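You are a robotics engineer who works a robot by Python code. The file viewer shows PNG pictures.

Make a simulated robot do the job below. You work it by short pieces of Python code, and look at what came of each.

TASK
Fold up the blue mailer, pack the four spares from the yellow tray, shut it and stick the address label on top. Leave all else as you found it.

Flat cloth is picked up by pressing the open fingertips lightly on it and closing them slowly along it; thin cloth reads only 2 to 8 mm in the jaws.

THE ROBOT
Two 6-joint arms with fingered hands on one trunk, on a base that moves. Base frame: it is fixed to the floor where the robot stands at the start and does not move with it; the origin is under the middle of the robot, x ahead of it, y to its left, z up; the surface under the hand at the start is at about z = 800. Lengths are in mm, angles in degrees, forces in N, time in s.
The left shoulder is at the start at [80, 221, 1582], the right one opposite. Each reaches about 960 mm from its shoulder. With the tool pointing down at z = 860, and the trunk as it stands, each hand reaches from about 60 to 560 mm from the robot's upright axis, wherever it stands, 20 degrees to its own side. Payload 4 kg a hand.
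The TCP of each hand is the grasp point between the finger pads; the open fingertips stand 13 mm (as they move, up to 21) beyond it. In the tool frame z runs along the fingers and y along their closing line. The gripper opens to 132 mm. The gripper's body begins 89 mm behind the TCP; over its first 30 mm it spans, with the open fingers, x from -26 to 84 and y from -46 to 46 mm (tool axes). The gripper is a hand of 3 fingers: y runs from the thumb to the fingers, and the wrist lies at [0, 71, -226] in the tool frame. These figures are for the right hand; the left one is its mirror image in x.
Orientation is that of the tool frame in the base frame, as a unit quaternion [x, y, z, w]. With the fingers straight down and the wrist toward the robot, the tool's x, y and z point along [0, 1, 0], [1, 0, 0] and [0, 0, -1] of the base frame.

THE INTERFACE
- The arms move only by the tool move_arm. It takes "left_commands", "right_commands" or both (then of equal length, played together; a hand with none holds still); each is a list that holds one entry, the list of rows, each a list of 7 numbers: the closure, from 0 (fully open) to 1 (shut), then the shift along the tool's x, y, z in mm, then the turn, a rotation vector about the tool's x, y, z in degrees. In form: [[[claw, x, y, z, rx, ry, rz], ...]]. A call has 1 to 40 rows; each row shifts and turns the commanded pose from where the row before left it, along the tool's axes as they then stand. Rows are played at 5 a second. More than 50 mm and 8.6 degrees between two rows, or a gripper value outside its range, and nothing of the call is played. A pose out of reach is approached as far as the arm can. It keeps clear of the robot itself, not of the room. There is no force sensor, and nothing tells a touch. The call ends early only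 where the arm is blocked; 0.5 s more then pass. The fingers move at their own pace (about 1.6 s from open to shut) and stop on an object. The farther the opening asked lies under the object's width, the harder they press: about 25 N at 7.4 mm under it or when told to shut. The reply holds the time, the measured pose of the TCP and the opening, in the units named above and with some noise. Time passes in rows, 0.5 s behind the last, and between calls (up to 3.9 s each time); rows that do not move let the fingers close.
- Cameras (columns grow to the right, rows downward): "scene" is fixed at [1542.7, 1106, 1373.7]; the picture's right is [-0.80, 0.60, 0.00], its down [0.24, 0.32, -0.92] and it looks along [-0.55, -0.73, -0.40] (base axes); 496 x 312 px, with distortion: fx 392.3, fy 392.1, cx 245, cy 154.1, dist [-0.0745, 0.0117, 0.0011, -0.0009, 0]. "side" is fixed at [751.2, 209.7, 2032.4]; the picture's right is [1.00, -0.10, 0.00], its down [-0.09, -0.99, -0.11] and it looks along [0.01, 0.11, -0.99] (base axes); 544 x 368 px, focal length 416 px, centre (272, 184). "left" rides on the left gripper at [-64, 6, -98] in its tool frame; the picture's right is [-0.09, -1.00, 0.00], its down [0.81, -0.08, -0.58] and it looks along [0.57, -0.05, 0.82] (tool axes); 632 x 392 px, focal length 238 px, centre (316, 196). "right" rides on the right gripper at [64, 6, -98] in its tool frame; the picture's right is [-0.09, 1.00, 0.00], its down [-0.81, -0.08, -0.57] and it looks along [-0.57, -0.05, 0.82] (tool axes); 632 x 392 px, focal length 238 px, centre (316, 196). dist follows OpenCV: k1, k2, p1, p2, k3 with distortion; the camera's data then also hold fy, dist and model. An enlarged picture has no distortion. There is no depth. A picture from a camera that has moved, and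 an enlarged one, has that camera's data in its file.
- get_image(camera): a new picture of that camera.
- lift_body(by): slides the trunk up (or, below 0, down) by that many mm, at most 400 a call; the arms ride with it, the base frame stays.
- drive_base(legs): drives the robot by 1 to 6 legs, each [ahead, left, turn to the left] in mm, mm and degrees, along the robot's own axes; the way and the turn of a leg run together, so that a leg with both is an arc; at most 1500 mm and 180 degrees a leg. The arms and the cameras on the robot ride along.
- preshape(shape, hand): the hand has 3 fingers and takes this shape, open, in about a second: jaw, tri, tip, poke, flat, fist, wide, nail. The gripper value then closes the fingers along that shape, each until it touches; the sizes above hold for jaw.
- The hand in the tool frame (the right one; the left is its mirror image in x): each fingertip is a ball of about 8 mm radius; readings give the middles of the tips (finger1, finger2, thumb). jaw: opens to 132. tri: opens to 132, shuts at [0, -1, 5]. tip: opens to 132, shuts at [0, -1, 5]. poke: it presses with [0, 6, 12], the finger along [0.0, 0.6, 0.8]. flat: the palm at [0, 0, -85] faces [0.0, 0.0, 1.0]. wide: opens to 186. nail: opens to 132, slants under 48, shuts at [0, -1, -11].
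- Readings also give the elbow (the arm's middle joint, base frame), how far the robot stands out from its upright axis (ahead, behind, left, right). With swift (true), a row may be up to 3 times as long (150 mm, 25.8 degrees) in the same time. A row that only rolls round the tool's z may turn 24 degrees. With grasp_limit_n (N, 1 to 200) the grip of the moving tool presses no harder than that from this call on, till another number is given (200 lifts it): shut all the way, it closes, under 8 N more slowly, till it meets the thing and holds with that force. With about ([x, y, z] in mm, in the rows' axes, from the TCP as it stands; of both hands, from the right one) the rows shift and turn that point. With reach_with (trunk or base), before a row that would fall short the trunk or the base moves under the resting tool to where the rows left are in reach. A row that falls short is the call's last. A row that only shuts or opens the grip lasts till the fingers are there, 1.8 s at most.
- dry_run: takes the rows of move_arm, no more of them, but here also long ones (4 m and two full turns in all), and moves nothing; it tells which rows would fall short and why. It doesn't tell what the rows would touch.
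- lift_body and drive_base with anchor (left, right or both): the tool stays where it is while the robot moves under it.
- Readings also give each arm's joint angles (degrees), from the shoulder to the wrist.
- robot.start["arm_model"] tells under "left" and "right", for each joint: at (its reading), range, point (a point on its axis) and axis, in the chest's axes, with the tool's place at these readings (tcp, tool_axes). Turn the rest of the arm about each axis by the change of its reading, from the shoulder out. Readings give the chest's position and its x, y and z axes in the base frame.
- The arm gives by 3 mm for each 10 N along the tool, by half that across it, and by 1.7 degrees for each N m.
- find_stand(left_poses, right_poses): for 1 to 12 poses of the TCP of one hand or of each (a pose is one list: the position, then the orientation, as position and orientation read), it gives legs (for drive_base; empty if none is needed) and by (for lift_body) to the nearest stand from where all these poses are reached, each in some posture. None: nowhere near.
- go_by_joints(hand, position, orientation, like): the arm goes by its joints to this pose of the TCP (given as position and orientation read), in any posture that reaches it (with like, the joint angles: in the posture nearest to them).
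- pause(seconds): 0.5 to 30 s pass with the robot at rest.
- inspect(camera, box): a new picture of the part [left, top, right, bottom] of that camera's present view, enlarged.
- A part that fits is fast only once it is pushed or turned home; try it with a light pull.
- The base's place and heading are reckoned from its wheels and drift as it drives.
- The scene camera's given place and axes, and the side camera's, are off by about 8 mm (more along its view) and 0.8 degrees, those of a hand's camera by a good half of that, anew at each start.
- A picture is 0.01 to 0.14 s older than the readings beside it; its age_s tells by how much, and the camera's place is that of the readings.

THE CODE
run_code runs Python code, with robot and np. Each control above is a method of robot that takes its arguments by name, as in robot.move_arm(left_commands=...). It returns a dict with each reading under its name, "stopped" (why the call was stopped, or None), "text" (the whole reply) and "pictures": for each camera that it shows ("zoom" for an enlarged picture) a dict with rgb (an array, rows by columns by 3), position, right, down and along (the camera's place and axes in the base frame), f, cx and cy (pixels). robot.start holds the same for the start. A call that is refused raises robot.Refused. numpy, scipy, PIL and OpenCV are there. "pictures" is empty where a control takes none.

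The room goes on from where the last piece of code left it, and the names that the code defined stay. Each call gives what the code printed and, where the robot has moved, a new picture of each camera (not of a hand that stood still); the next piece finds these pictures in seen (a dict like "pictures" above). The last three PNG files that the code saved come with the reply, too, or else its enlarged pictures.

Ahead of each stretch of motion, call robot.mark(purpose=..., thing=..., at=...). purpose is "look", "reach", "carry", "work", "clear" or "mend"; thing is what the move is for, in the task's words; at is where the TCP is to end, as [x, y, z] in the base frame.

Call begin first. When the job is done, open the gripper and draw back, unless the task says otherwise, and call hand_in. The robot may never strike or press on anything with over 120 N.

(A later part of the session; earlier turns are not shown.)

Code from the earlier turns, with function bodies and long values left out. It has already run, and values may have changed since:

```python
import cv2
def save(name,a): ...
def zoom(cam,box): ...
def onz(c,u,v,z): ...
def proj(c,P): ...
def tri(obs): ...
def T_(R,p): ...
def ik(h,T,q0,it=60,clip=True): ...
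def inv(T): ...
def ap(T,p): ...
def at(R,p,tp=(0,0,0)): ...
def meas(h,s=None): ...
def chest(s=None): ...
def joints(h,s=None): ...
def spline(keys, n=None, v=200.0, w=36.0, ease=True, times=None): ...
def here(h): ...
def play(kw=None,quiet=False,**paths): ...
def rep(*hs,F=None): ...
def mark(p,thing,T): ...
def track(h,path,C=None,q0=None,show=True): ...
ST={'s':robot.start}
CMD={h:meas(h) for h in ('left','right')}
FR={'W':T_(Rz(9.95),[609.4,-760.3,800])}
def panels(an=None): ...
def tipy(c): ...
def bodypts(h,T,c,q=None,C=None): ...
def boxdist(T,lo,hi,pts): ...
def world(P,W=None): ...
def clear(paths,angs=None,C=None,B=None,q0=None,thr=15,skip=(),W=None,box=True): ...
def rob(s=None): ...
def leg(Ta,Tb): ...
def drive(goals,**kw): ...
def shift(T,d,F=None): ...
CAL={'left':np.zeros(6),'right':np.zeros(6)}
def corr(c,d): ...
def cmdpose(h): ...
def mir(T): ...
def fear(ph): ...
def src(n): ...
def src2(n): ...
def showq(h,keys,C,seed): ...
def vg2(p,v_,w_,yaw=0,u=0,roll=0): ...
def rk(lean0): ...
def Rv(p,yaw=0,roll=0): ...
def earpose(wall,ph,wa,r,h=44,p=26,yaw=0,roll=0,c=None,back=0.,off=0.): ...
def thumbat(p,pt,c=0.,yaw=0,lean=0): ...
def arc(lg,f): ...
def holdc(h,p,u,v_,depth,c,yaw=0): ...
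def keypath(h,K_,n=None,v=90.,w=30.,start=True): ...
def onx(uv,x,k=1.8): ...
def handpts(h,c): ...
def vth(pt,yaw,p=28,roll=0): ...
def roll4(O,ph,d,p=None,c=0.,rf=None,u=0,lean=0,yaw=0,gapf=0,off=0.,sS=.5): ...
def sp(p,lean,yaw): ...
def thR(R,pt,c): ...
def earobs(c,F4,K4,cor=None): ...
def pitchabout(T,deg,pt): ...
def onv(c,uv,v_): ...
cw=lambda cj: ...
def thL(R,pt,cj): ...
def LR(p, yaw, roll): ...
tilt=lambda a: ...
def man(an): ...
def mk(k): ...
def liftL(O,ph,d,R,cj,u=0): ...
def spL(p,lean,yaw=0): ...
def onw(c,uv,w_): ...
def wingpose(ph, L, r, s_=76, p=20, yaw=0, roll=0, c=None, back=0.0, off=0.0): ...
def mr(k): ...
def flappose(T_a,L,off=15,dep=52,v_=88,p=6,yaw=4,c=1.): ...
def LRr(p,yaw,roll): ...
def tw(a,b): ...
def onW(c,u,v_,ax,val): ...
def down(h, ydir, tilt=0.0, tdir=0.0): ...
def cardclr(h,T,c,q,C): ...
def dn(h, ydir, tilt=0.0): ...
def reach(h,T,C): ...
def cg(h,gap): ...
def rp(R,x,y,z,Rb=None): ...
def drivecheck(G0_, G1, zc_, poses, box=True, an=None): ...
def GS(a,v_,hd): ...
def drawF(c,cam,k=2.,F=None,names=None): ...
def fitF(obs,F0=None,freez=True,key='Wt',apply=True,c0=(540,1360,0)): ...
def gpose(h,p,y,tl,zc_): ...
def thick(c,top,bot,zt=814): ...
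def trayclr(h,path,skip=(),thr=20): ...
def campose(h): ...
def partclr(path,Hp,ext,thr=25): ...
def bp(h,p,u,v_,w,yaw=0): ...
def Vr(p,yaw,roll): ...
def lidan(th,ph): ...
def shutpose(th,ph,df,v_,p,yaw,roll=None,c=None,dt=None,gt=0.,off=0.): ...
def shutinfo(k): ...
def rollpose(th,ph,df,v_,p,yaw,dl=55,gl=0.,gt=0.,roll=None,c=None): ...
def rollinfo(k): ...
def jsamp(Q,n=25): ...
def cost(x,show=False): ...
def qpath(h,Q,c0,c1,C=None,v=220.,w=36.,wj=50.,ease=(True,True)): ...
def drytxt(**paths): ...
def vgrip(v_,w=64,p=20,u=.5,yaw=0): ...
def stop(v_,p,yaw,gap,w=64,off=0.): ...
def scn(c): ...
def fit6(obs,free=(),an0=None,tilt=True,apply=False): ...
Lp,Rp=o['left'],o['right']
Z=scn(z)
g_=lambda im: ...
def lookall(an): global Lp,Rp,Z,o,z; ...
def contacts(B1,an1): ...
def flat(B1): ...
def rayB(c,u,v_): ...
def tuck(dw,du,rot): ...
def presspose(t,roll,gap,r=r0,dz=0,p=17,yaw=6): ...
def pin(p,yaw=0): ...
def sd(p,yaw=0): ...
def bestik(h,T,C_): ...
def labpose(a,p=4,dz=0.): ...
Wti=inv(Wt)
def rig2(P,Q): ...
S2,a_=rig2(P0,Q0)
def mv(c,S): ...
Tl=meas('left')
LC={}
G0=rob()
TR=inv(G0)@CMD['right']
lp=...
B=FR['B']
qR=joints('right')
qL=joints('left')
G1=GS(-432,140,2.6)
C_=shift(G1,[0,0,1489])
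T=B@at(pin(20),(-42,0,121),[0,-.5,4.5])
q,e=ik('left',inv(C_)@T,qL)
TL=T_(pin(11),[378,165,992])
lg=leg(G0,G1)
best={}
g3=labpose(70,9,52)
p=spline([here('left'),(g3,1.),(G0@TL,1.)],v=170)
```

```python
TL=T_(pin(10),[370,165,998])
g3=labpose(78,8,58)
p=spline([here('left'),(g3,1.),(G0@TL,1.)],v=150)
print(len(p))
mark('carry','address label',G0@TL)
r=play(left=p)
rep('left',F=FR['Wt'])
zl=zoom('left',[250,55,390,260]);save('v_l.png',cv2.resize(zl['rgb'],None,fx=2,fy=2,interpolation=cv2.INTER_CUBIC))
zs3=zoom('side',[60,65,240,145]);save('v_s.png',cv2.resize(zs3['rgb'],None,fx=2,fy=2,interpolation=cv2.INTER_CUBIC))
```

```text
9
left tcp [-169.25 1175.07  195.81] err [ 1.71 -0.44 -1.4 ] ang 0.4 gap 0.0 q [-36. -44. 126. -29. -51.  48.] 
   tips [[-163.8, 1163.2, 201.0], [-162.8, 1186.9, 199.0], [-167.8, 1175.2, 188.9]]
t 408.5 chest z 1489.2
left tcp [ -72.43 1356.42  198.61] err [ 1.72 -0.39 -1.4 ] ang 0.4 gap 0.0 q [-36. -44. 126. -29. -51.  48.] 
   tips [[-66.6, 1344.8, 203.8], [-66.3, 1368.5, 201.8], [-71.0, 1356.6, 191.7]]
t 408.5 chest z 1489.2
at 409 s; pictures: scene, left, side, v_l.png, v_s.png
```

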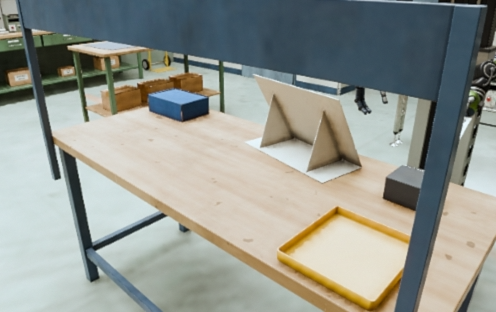

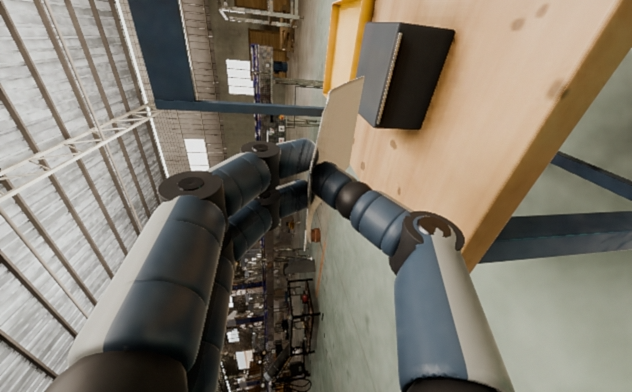

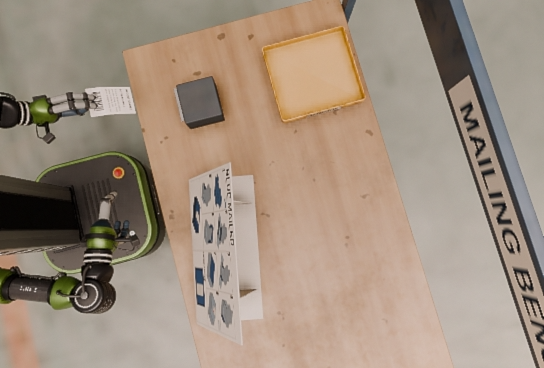

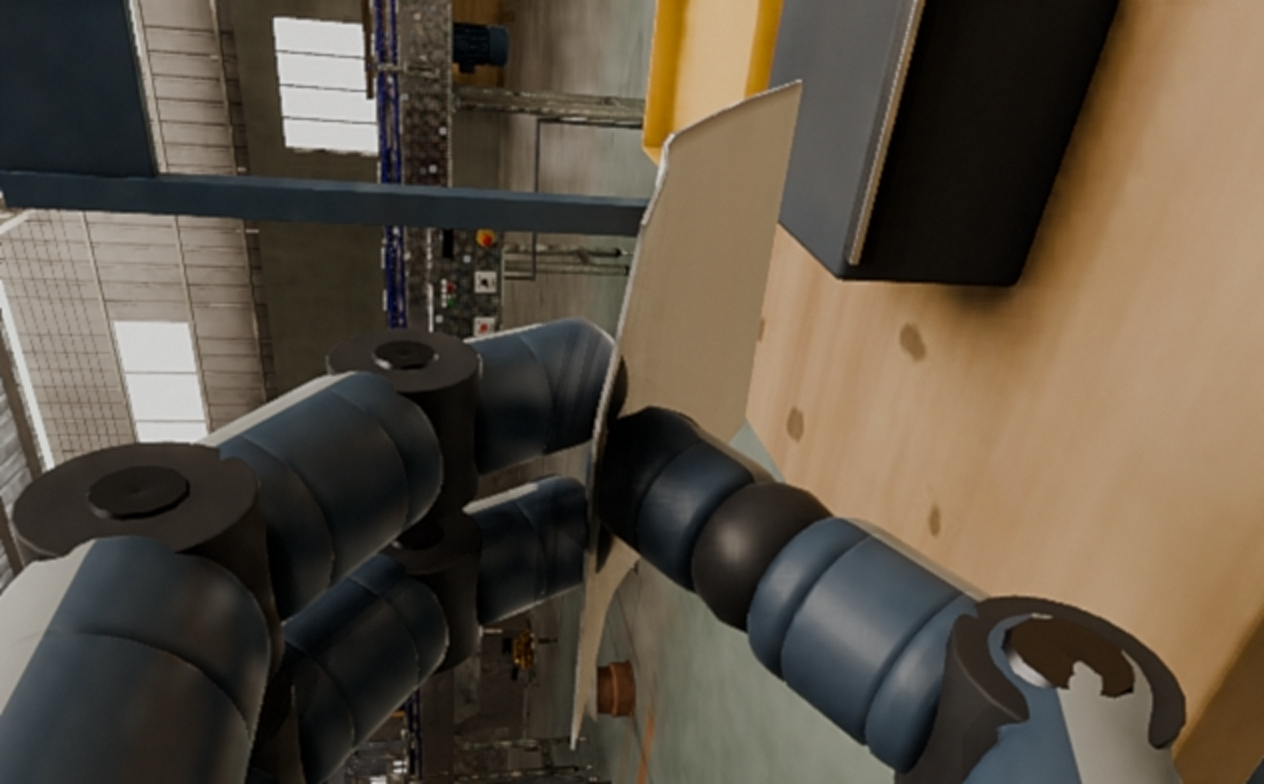

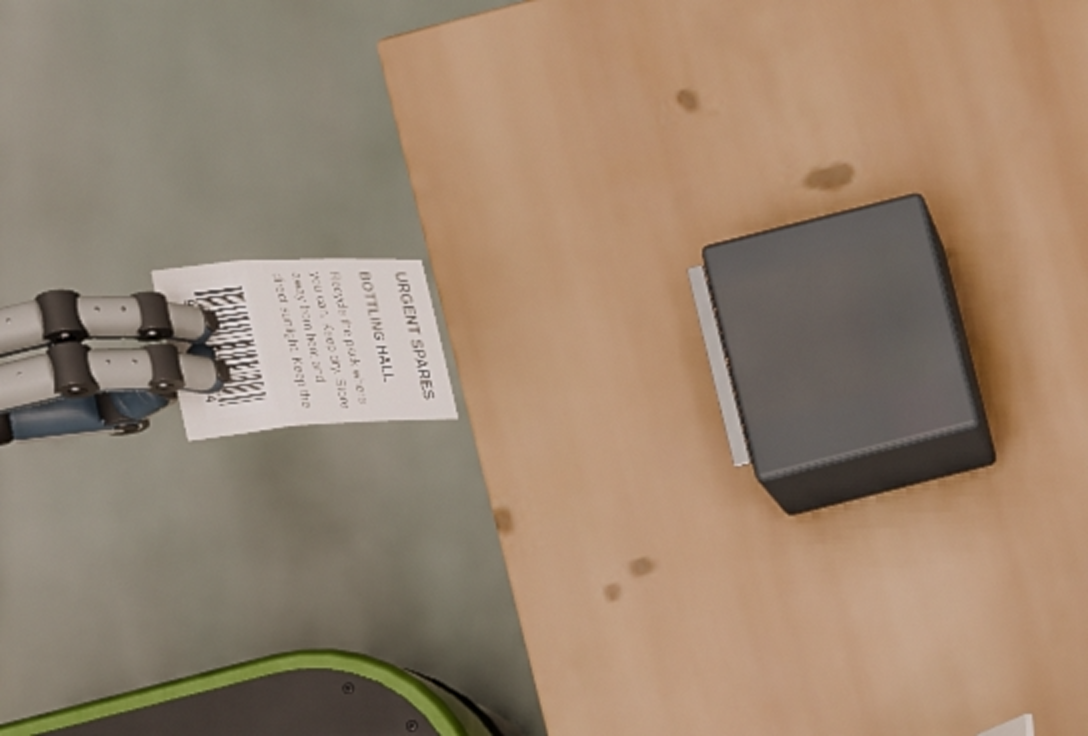

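```python
cs3=mv(corr(zs3,CAL['side']),S2);cl=corr(zl,CAL['left']);Tl=meas('left')
sd_={'nl':(76,135.5),'fl':(210,130),'fr':(229,209),'nr':(94.5,220)}
lf_={'fr':(400.5,40.5),'nl':(286.5,375)}
for k in lf_:
    P,e=tri([(cs3,*sd_[k]),(cl,*lf_[k])]);print(k,ap(Wti,P).round(1),e,'tool',ap(inv(Tl),P).round(1))
    if k=='fr': zf=P[2]
P=onz(cs3,*sd_['fl'],zf);print('fl',ap(Wti,P).round(1),ap(inv(Tl),P).round(1))
G0=rob();TR=inv(G0)@CMD['right'];TLc=inv(G0)@CMD['left']
G1=GS(-425,140,2.6)
mark('carry','address label',G1@TLc)
r=drive([G1])
for h in ('left','right'): CMD[h]=cmdpose(h)
print(r['stopped']);rep('left','right',F=FR['B'])
lookall(None)
```

```text
fr [  19.4 1317.4  147.1] [0.5, 0.5] tool [-37.6 -35.1  99.8]
nl [ -78.8 1394.7  200.7] [1.1, 1.1] tool [38.2  1.1 -7.2]
fl [  19.6 1391.9  147.1] [ 36.9 -34.8  99. ]
legs [[-6.4, -1046.1, 1.9]]
robot in W [-404.12  120.71] [195.2, -703.3, 14.9]
None
left tcp [-194.38  134.24  196.51] err [-0.34 -2.82 -0.59] ang 0.1 gap 0.0 q [-36. -45. 126. -29. -51.  48.] 
   tips [[-188.0, 122.9, 201.7], [-188.7, 145.7, 201.0], [-192.3, 134.3, 189.7]]
right tcp [-188.43 -148.28  171.31] err [ 0.15 -0.83 -0.25] ang 0.1 gap 73.6 q [  20.  -19.  113. -102.   98.  -88.] 
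   tips [[-183.1, -182.9, 140.2], [-205.8, -177.8, 140.0], [-181.0, -109.5, 196.1]]
t 413.9 chest z 1489.7
at 414 s; pictures: scene, right, left, side, v_left.png, v_right.png, v_scene.png
```

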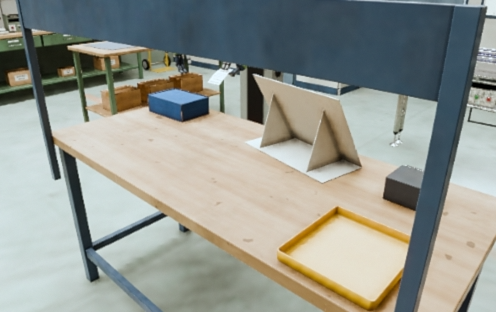

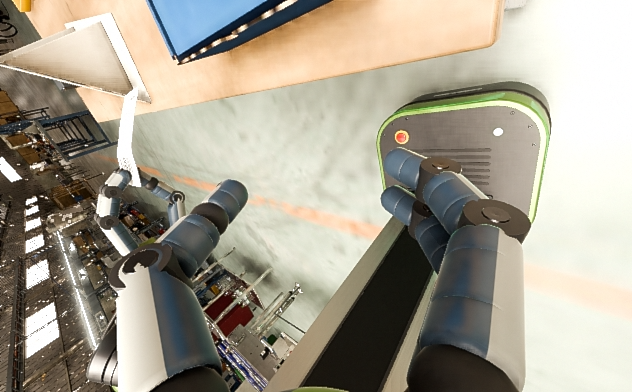

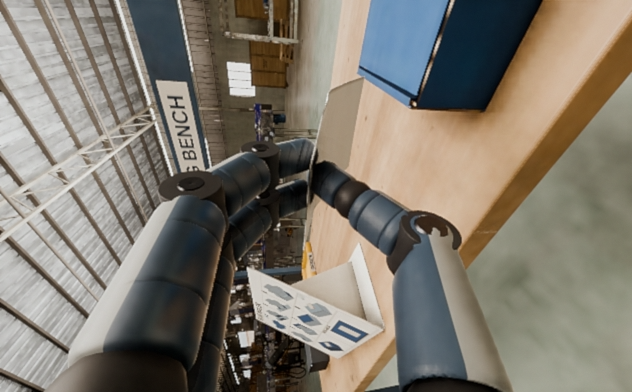

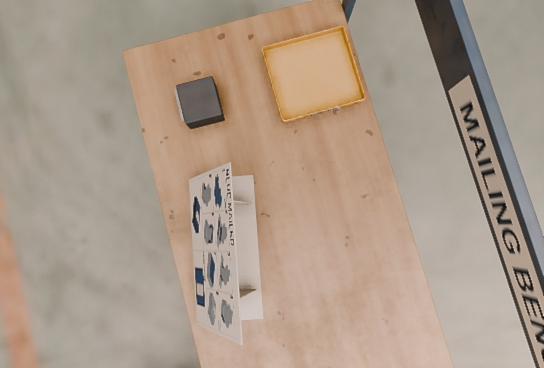

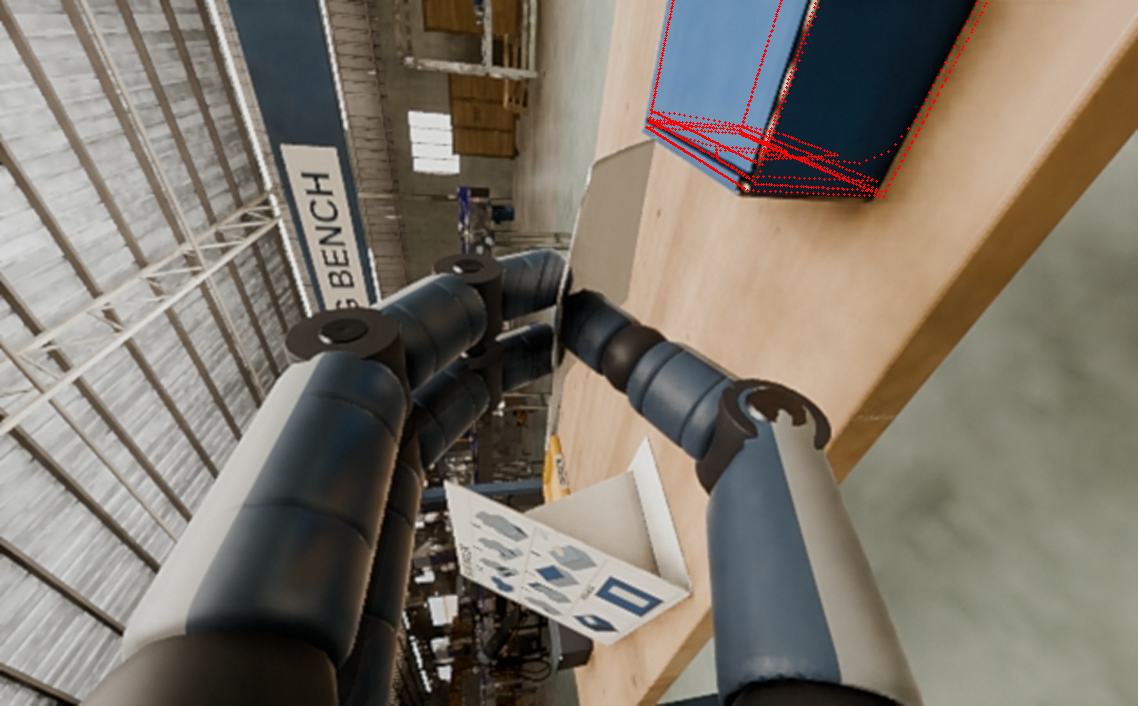

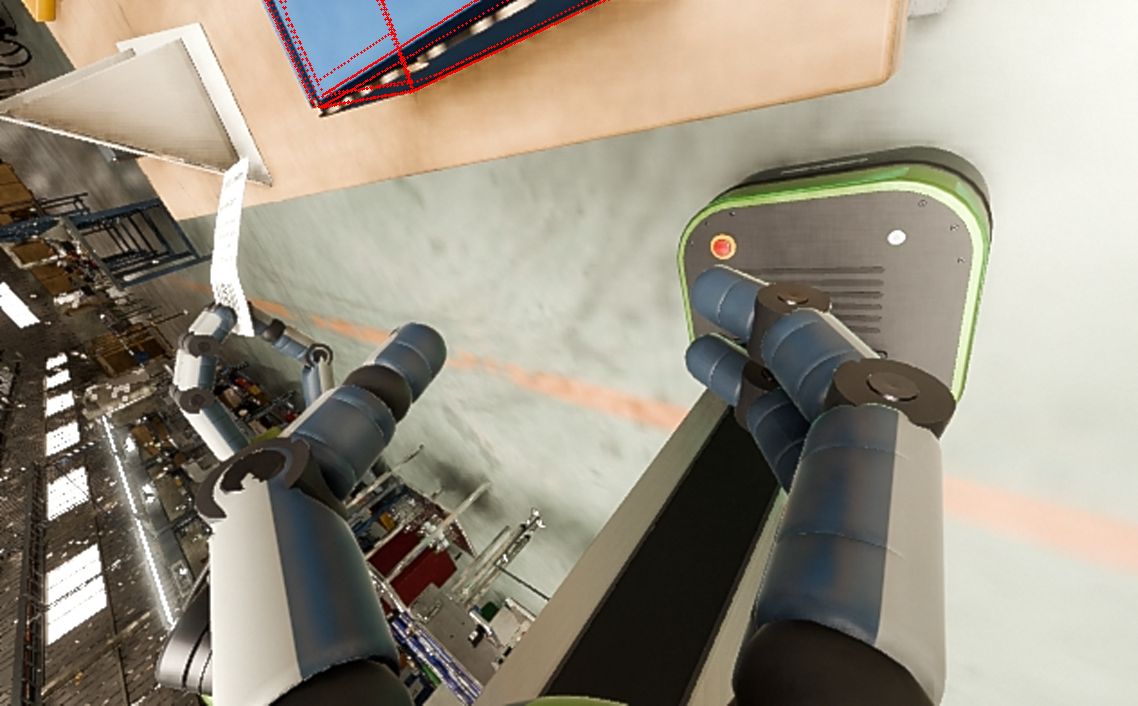

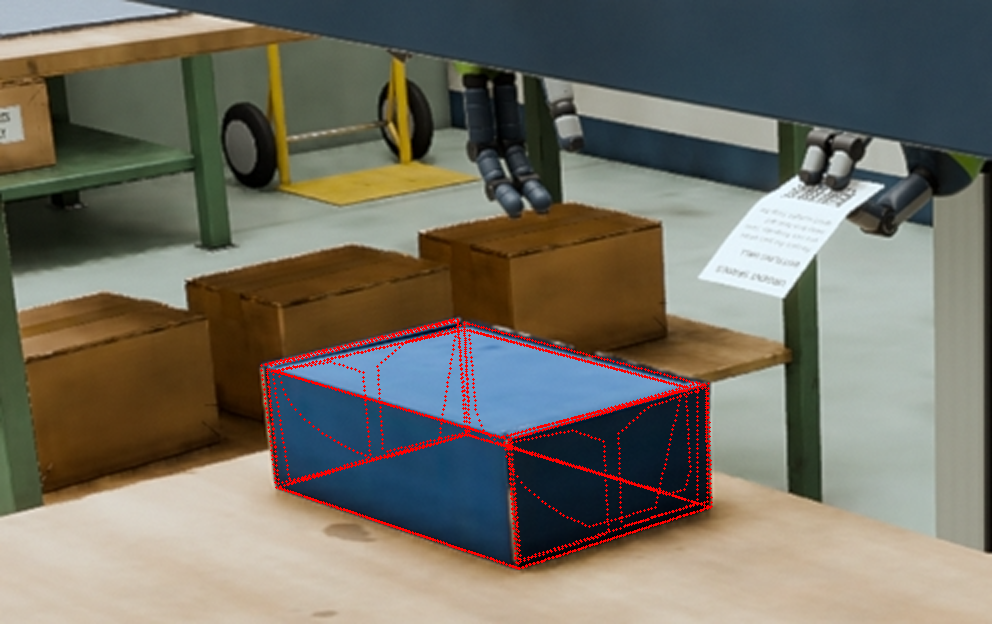

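```python
za=zoom('left',[340,0,560,136]);zb=zoom('right',[130,0,350,136])
def both(c,cam,k=2): 
    return cv2.resize(g_(c['rgb']),None,fx=k,fy=k,interpolation=cv2.INTER_CUBIC)
save('v_a.png',both(za,'left'));save('v_b.png',both(zb,'right'))
for c,cam in ((za,'left'),(zb,'right')):
    cc_=corr(c,CAL[cam])
    for n,p in (('FLt',(-83,124.5,84.5)),('FLb',(-83,124.5,0)),('KLt',(83,124.5,84.5))):
        print(cam,n,(proj(cc_,ap(B,p))*2).round())
print({k:np.round(v[1],1).tolist() for k,v in panels(None).items() if k in 'FKL'})
```

```text
left FLt [432. 600.]
left FLb [870. 628.]
left KLt [107. 399.]
right FLt [255. 343.]
right FLb [574. 294.]
right KLt [-260. -791.]
{'F': [[-163.5, -122.0], [-82.0, -122.0], [-82.0, 122.0], [-163.5, 122.0]], 'K': [[82.0, -122.0], [164.0, -122.0], [164.0, 122.0], [82.0, 122.0]], 'L': [[164.0, -114.0], [324.0, -114.0], [324.0, 114.0], [164.0, 114.0]]}
at 414 s; pictures: v_a.png, v_b.png
```

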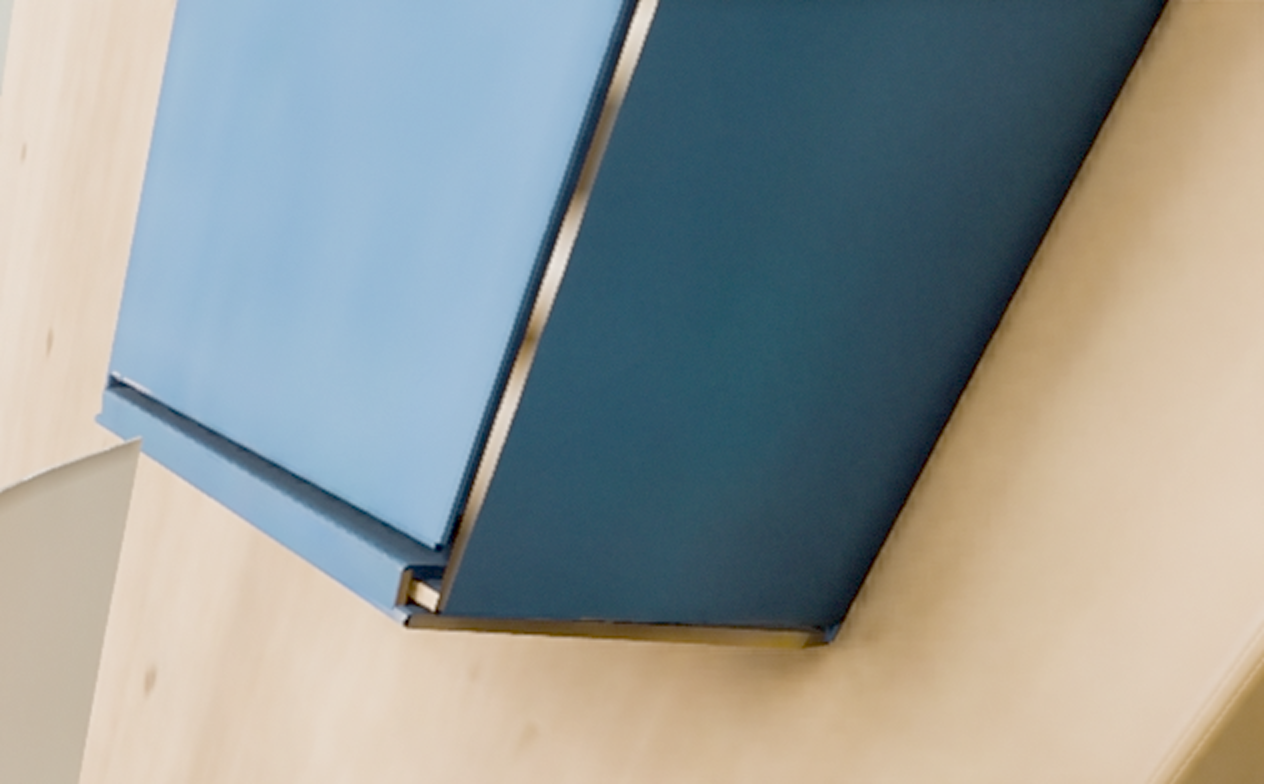

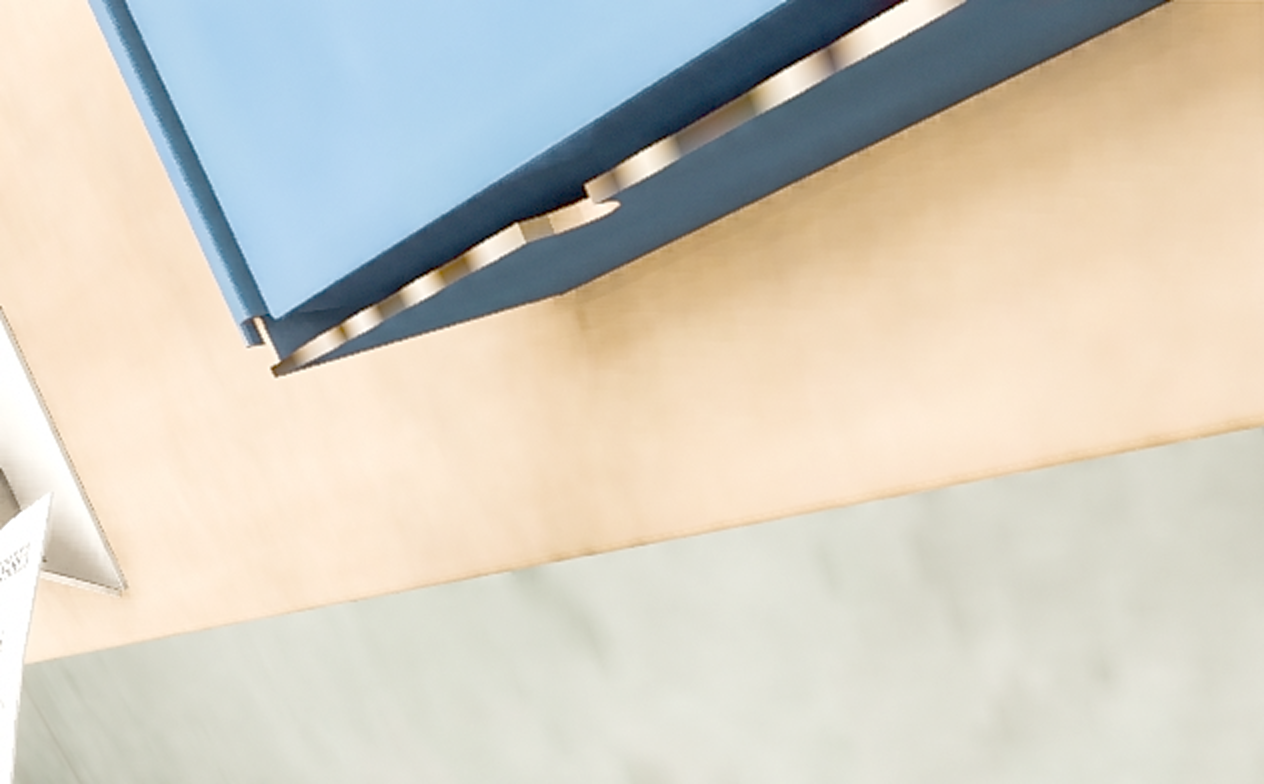

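```python
ca=corr(za,CAL['left']);cb=corr(zb,CAL['right']);Bi=inv(FR['B'])
for n,a_,b_ in (('lidFL',(437,546),(275,318)),('Ftop',(440,614),(275,377)),('Fbot',(835,628),(566,293))):
    P,e=tri([(ca,a_[0]/2,a_[1]/2),(cb,b_[0]/2,b_[1]/2)]);print(n,ap(Bi,P).round(1),e)
z0=FR['B'][2,3]
print('lid back-left',ap(Bi,onz(ca,56,187,z0+84)).round(1),'lid back edge',ap(Bi,onz(ca,178/2,0,z0+84)).round(1))
print('lid front edge R',[ap(Bi,onz(cb,u/2,v/2,z0+81)).round(1) for u,v in((275,318),(530,157),(785,0))])
print('lid front edge L',[ap(Bi,onz(ca,u/2,v/2,z0+81)).round(1) for u,v in((437,546),(622,0))])
print('F bottom R',[ap(Bi,onz(cb,u/2,v/2,z0+1)).round(1) for u,v in((566,293),(1170,0))])
print('F bottom L',[ap(Bi,onz(ca,u/2,v/2,z0+1)).round(1) for u,v in((835,628),(1168,0))])
print('lid left edge R',[ap(Bi,onz(cb,u/2,v/2,z0+82)).round(1) for u,v in((275,318),(133,0))])
print({k:ap(panels(None)[k][0],np.c_[np.array(panels(None)[k][1],float),np.zeros(4)]).round(1).tolist() for k in 'FL'})
```

```text
lidFL [-79.5 116.8  83. ] [1.5, 1.5]
Ftop [-89.3 124.5  84.9] [1.4, 1.4]
Fbot [-81.5 124.9   3.4] [1.6, 1.6]
lid back-left [ 84.1 119.   84. ] lid back edge [87.7 45.5 84. ]
lid front edge R [array([-79.9, 117.8,  81. ]), array([-79.3,   7.5,  81. ]), array([-79.2, -60.4,  81. ])]
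lid front edge L [array([-73.9, 118.4,  81. ]), array([-73.7,  49.3,  81. ])]
F bottom R [array([-82.2, 126.3,   1. ]), array([-81.2, -68.1,   1. ])]
F bottom L [array([-77.2, 126.4,   1. ]), array([-77.7,  40.3,   1. ])]
lid left edge R [array([-80.3, 115.7,  82. ]), array([-24.5, 116. ,  82. ])]
{'F': [[-84.1, -122.0, 81.5], [-82.0, -122.0, 0.0], [-82.0, 122.0, 0.0], [-84.1, 122.0, 81.5]], 'L': [[82.0, -114.0, 82.0], [-78.0, -114.0, 79.2], [-78.0, 114.0, 79.2], [82.0, 114.0, 82.0]]}
at 414 s; pictures: none, as the robot has not moved
```

```python
FR['B']=FR['B']@T_(np.eye(3),[1.5,3,1]);B=FR['B'];Bi=inv(B)
AN=dict(F=86.5,L=90.5)
PIN=[0,-.5,4.5];FAR=[-.3,-34,99.5]
C=chest()
for pp,u,w in ((22,-34,43),(26,-35,37),(30,-35,32),(34,-36,29),(38,-36,27)):
    T=B@at(pin(pp),(u,0,82.5+w),PIN);q,e=ik('left',inv(C)@T,joints('left'));print(pp,q.round(0),round(e,1))
    for c_ in (1.,cg('left',12)):
        P,N=bodypts('left',T,c_,q,C);Q=ap(Bi,P[:,:3]);d=boxdist(B,(-88,-125,0),(84,125,85),P[:,:3])-P[:,3];i=np.argsort(d)[:3]
        print('   c %.2f'%c_,[(str(N[j]),round(d[j],1),Q[j].round(0).tolist()) for j in i])
```

```text
22 [-35.  -9. 100. -16. -67.  37.] 0.0
   c 1.00 [('th', np.float64(9.5), [-93.0, -0.0, 104.0]), ('th', np.float64(9.6), [-84.0, -0.0, 105.0]), ('th', np.float64(10.3), [-76.0, 0.0, 105.0])]
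   c 0.94 [('th', np.float64(6.9), [-86.0, -0.0, 102.0]), ('th', np.float64(7.3), [-78.0, -0.0, 102.0]), ('th', np.float64(7.6), [-70.0, -0.0, 102.0])]
26 [-34.  -8. 100. -13. -72.  34.] 0.0
   c 1.00 [('th', np.float64(7.2), [-87.0, -0.0, 102.0]), ('th', np.float64(7.3), [-78.0, -0.0, 102.0]), ('th', np.float64(7.4), [-70.0, -0.0, 102.0])]
   c 0.94 [('th', np.float64(3.9), [-65.0, 0.0, 98.0]), ('th', np.float64(4.1), [-73.0, -0.0, 99.0]), ('th', np.float64(4.4), [-81.0, 0.0, 99.0])]
30 [-33.  -6.  99. -10. -76.  32.] 0.0
   c 1.00 [('th', np.float64(4.4), [-63.0, -0.0, 99.0]), ('th', np.float64(4.9), [-71.0, 0.0, 100.0]), ('th', np.float64(5.4), [-80.0, 0.0, 100.0])]
   c 0.94 [('th', np.float64(1.0), [-66.0, 0.0, 95.0]), ('th', np.float64(1.8), [-74.0, 0.0, 97.0]), ('th', np.float64(2.6), [-82.0, 0.0, 98.0])]
34 [-32.  -5.  99.  -8. -80.  31.] 0.0
   c 1.00 [('th', np.float64(3.4), [-65.0, 0.0, 98.0]), ('th', np.float64(4.5), [-73.0, -0.0, 99.0]), ('th', np.float64(5.5), [-81.0, 0.0, 101.0])]
   c 0.94 [('th', np.float64(0.2), [-68.0, -0.0, 95.0]), ('th', np.float64(1.6), [-76.0, -0.0, 96.0]), ('th', np.float64(1.9), [-62.0, 0.0, 96.0])]
38 [-31.  -3.  99.  -6. -85.  29.] 0.0
   c 1.00 [('th', np.float64(3.5), [-66.0, -0.0, 98.0]), ('th', np.float64(5.1), [-74.0, -0.0, 100.0]), ('th', np.float64(5.2), [-60.0, -0.0, 99.0])]
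   c 0.94 [('th', np.float64(0.5), [-69.0, -0.0, 95.0]), ('th', np.float64(1.8), [-63.0, -0.0, 96.0]), ('th', np.float64(2.4), [-77.0, -0.0, 97.0])]
at 414 s; pictures: none, as the robot has not moved
```

```python
tpR=[0,tipy(.45),4.5]
def rp(u,v,w,p=55,yaw=10): return B@at(sd(p,yaw),(u,v,w),tpR)
hL=B@at(pin(17),(56,0,97),FAR);hR=rp(36,-48,135)
print('pinch',ap(Bi@hL,PIN).round(1))
mL=B@at(pin(13),(-8,55,128),FAR)
pL=spline([here('left'),(mL,1.),(hL,1.)],n=12)
pR=spline([here('right'),(rp(-70,-130,150,53,11),.45),(hR,.45)],n=12)
print([ap(Bi@T,FAR).round().tolist() for T,c in pL])
print([ap(Bi@T,tpR).round().tolist() for T,c in pR])
track('left',pL);track('right',pR)
print(clear(dict(left=pL,right=pR),thr=40))
print(drytxt(left=pL,right=pR))
```

```text
pinch [-25.1   0.3 156.8]
[[-98.0, 132.0, 145.0], [-84.0, 120.0, 144.0], [-68.0, 107.0, 142.0], [-53.0, 93.0, 139.0], [-37.0, 80.0, 135.0], [-21.0, 66.0, 131.0], [-6.0, 53.0, 127.0], [9.0, 40.0, 122.0], [24.0, 27.0, 115.0], [39.0, 15.0, 107.0], [51.0, 5.0, 100.0], [56.0, -0.0, 97.0]]
[[-187.0, -180.0, 141.0], [-166.0, -173.0, 144.0], [-141.0, -164.0, 147.0], [-117.0, -154.0, 149.0], [-93.0, -143.0, 150.0], [-71.0, -130.0, 150.0], [-49.0, -117.0, 150.0], [-28.0, -103.0, 148.0], [-7.0, -87.0, 145.0], [13.0, -70.0, 141.0], [29.0, -55.0, 137.0], [36.0, -48.0, 135.0]]
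left n 12 max err 0.0 qmin [-36. -43. 103. -26. -66.  37.] qmax [-33. -10. 125. -19. -50.  44.] end [-36. -10. 103. -19. -66.  37.] maxstep 3
right n 12 max err 0.0 qmin [  -6.  -18.   74. -106.   73.  -87.] qmax [  18.   17.  112. -102.   96.  -81.] end [  -6.   17.   74. -106.   73.  -84.] maxstep 5
left n 12 max err 0.0 qmin [-36. -43. 103. -26. -66.  37.] qmax [-33. -10. 125. -19. -50.  44.] end [-36. -10. 103. -19. -66.  37.] maxstep 3
right n 12 max err 0.0 qmin [  -6.  -18.   74. -106.   73.  -87.] qmax [  18.   17.  112. -102.   96.  -81.] end [  -6.   17.   74. -106.   73.  -84.] maxstep 5
  near: l fing-F 38@11
{'left': array([-35.65,  -9.77, 102.61, -19.1 , -65.73,  37.4 ]), 'right': array([  -5.8 ,   16.73,   74.21, -106.23,   73.15,  -84.13])}
every row is in reach
at 414 s; pictures: scene, side
```

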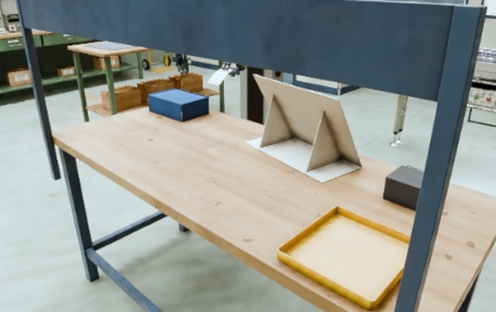

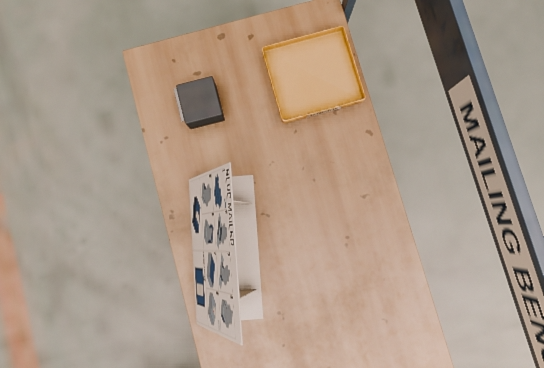

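```python
hR=rp(42,-52,148)
pR=spline([here('right'),(rp(-70,-132,154,53,11),.45),(hR,.45)],n=12)
mark('carry','address label',hL)
r=play(left=pL,right=pR,quiet=True)
print(r['stopped'],ST['bad']);rep('left','right',F=FR['B'])
lookall(AN)
```

```text
None False
left tcp [-30.59  -0.03 158.01] err [-1.38 -0.33 -0.6 ] ang 0.4 gap 0.0 q [-37. -10. 103. -20. -66.  39.] 
   tips [[-24.0, -11.6, 162.4], [-24.1, 11.3, 161.7], [-29.9, 0.6, 150.3]]
right tcp [ 50.28 -17.39 179.71] err [2.42 1.41 2.61] ang 0.1 gap 73.5 q [  -5.   17.   77. -107.   75.  -82.] 
   tips [[55.9, -53.4, 150.3], [33.1, -48.7, 150.0], [57.4, 22.6, 202.6]]
t 417.0 chest z 1488.9
at 417 s; pictures: scene, right, left, side, v_left.png, v_right.png, v_scene.png
```

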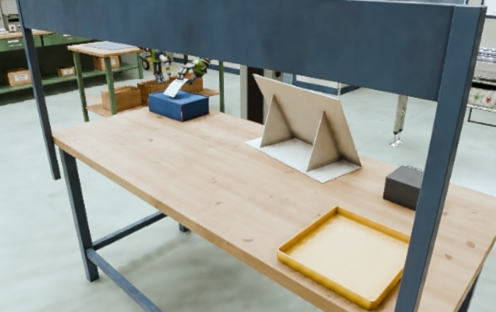

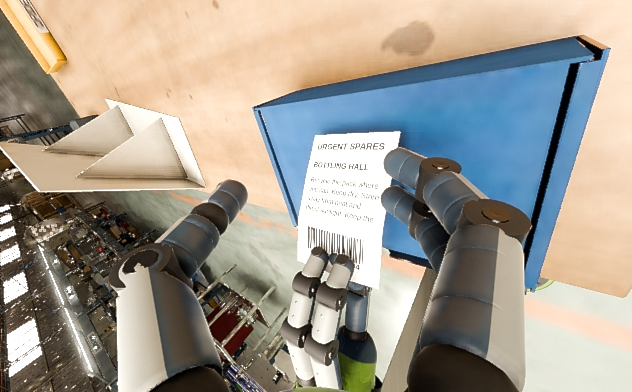

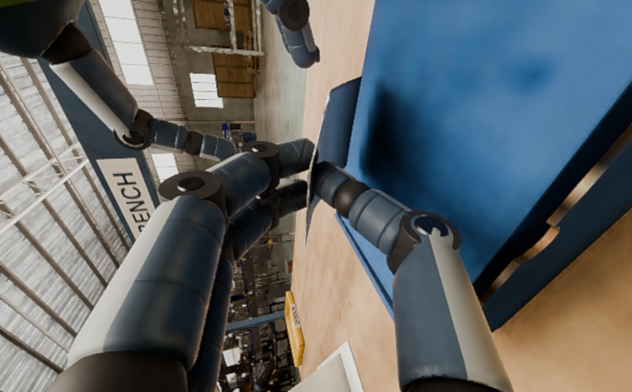

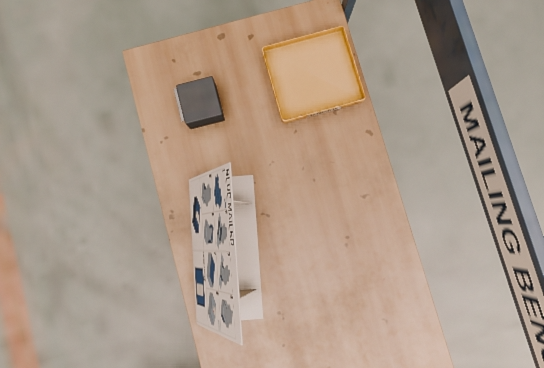

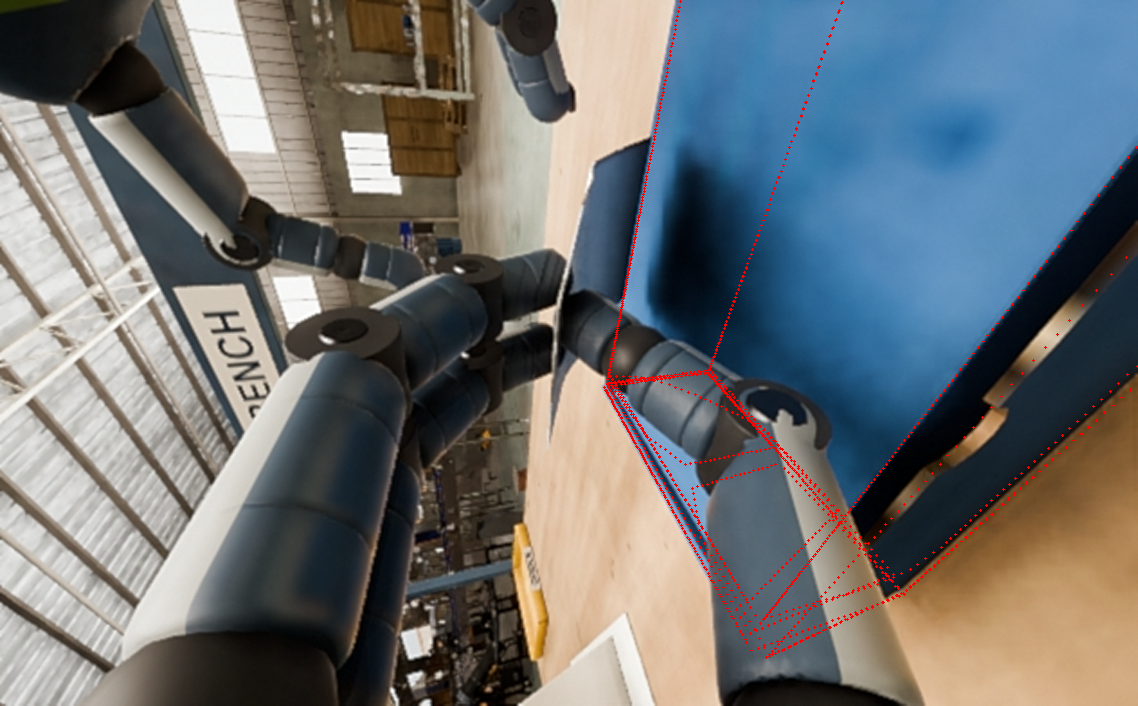

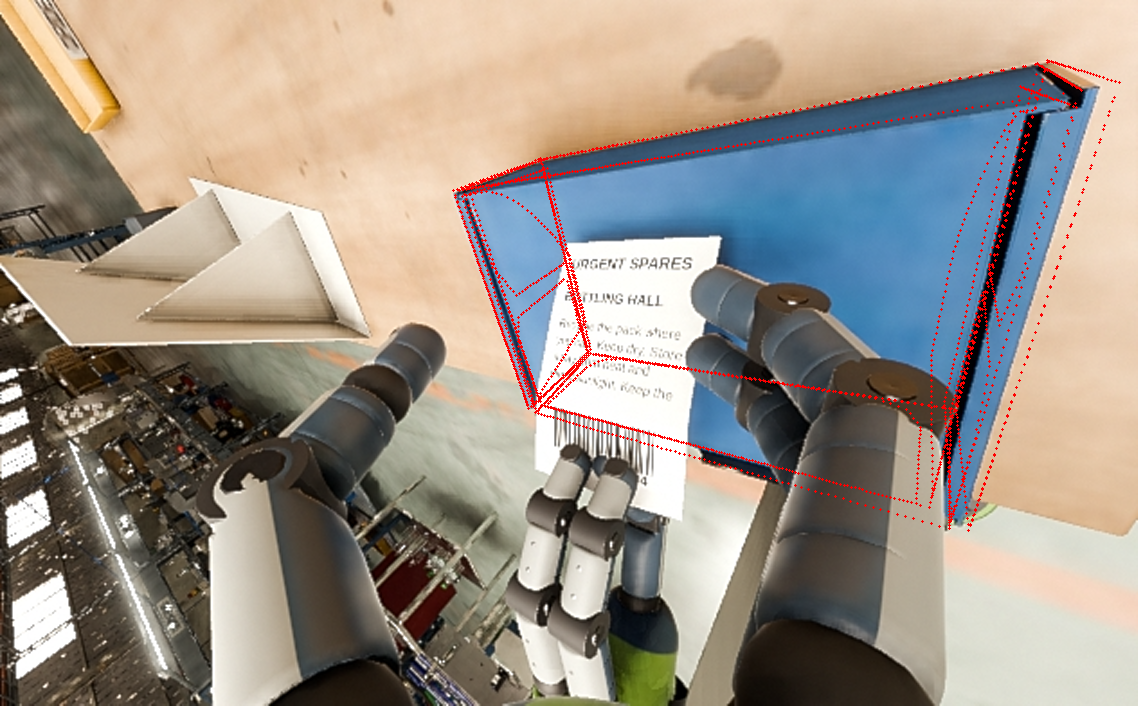

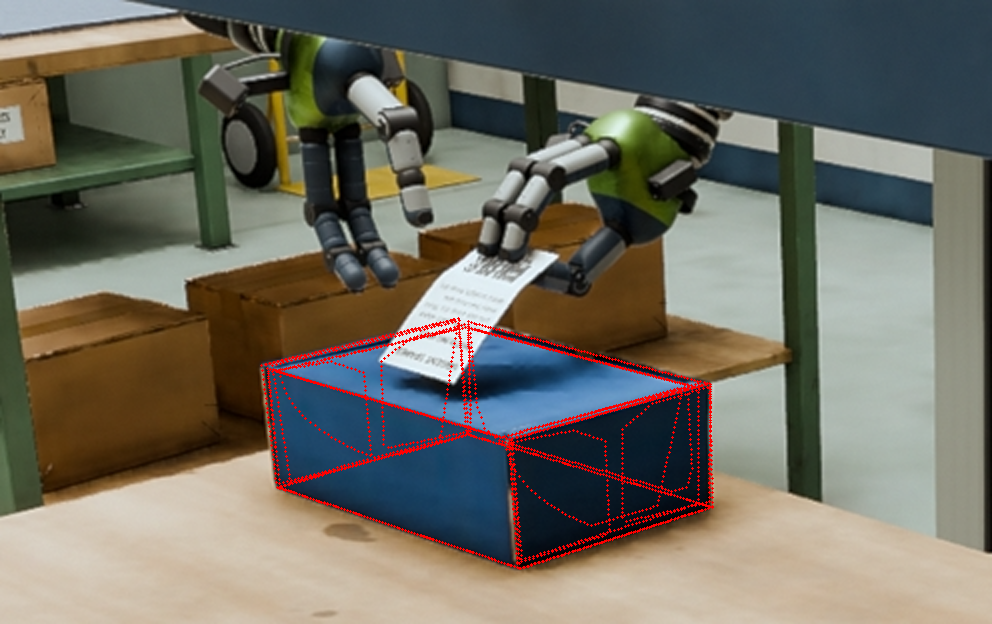

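```python
cR=corr(Rp,CAL['right']);cL=corr(Lp,CAL['left']);k=1.8
P,e=tri([(cR,720/k,237/k),(cL,652/k,138/k)]);print('fr',ap(Bi,P).round(1),e);zf=P[2]
print('fl',ap(Bi,onz(cR,567/k,243/k,zf)).round(1))
P,e=tri([(cR,720/k,237/k),(Z,379/2,363/2)]);print('fr scene',ap(Bi,P).round(1),e)
P,e=tri([(cR,567/k,243/k),(Z,453/2,385/2)]);print('fl scene',ap(Bi,P).round(1),e)
z0=B[2,3]
for w_ in (82,84.5):
    print(w_,[ap(Bi,onz(cR,u/k,v/k,z0+w_)).round(1).tolist() for u,v in ((1098,88),(455,194),(1028,114),(470,194),(963,522))])
P,e=tri([(cR,1098/k,88/k),(Z,261/2,365/2)]);print('KR corner',ap(Bi,P).round(1),e)
P,e=tri([(cR,455/k,194/k),(Z,513/2,441/2)]);print('KL corner',ap(Bi,P).round(1),e)
print('pred',ap(Bi@meas('left'),FAR).round(1))
```

```text
fr [ 53.4 -35.5  98.3] [0.1, 0.1]
fl [53.2 38.  98.3]
fr scene [ 54.3 -35.9  96.5] [1.7, 1.7]
fl scene [54.1 38.4 95.9] [1.9, 1.9]
82 [[81.9, -124.7, 82.0], [80.3, 127.4, 82.0], [78.3, -113.4, 82.0], [79.0, 114.2, 82.0], [-79.9, -125.4, 82.0]]
84.5 [[82.3, -124.2, 84.5], [80.6, 124.2, 84.5], [78.7, -113.1, 84.5], [79.4, 111.2, 84.5], [-77.2, -125.0, 84.5]]
KR corner [  83.3 -125.    84.3] [1.3, 1.3]
KL corner [ 81.2 125.8  82.3] [1.0, 1.0]
pred [54.8 -0.  96.7]
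at 417 s; pictures: none, as the robot has not moved
```

```python
def lp_(u,w,p,v=-.5): return B@at(pin(p),(u,v,w),PIN)
KL=[here('left'),(lp_(-21.5,143,17.5),1.),(lp_(-28.5,131,22),1.),(lp_(-35.5,119,27),1.)]
pL=spline(KL,n=9)
pR=spline([here('right'),(rp(40,-26,136),.45),(rp(38,-3,108),.45)],n=7);pR=[here('right')]*2+pR
print([ap(Bi@T,PIN).round(1).tolist() for T,c in pL])
print([ap(Bi@T,tpR).round().tolist() for T,c in pR])
clear(dict(left=pL,right=pR),angs=None,thr=25)
mark('work','address label',KL[-1][0])
r=play(left=pL,right=pR,quiet=True)
print(r['stopped'],ST['bad']);rep('left','right',F=FR['B'])
lookall(False)
```

```text
[[-23.7, 0.0, 153.1], [-21.8, -0.4, 145.6], [-22.2, -0.5, 139.7], [-25.0, -0.5, 135.4], [-28.2, -0.5, 131.5], [-30.6, -0.5, 127.4], [-32.9, -0.5, 123.5], [-34.7, -0.5, 120.4], [-35.5, -0.5, 119.0]]
[[42.0, -52.0, 148.0], [42.0, -52.0, 148.0], [42.0, -48.0, 147.0], [41.0, -38.0, 143.0], [40.0, -28.0, 137.0], [39.0, -19.0, 130.0], [39.0, -11.0, 121.0], [38.0, -5.0, 112.0], [38.0, -3.0, 108.0]]
left n 9 max err 0.0 qmin [-36.  -9. 100. -19. -73.  35.] qmax [-35.  -8. 102. -13. -65.  38.] end [-35.  -8. 100. -13. -73.  35.] maxstep 2
right n 9 max err 0.0 qmin [ -11.   17.   67. -107.   67.  -88.] qmax [  -5.   19.   76. -105.   75.  -82.] end [ -11.   19.   67. -105.   67.  -88.] maxstep 2
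  near: l fing-F 10@8; l fing-L 12@8; l tip-L 23@8; l fing-T 12@8; r fing-L 20@8; r tip-L 17@8
None False
left tcp [-39.37  -1.61 121.11] err [-0.08 -1.11 -0.38] ang 0.3 gap 0.0 q [-36.  -8. 100. -13. -74.  35.] 
   tips [[-32.2, -13.2, 124.2], [-32.2, 9.7, 123.7], [-40.1, -1.0, 113.4]]
right tcp [ 44.34  30.87 139.51] err [0.48 0.67 2.41] ang 0.1 gap 73.5 q [ -11.   18.   68. -105.   67.  -88.] 
   tips [[50.0, -5.1, 110.1], [27.1, -0.4, 109.8], [51.4, 70.9, 162.4]]
t 419.9 chest z 1488.9
at 420 s; pictures: scene, right, left, side, v_left.png, v_right.png, v_scene.png
```

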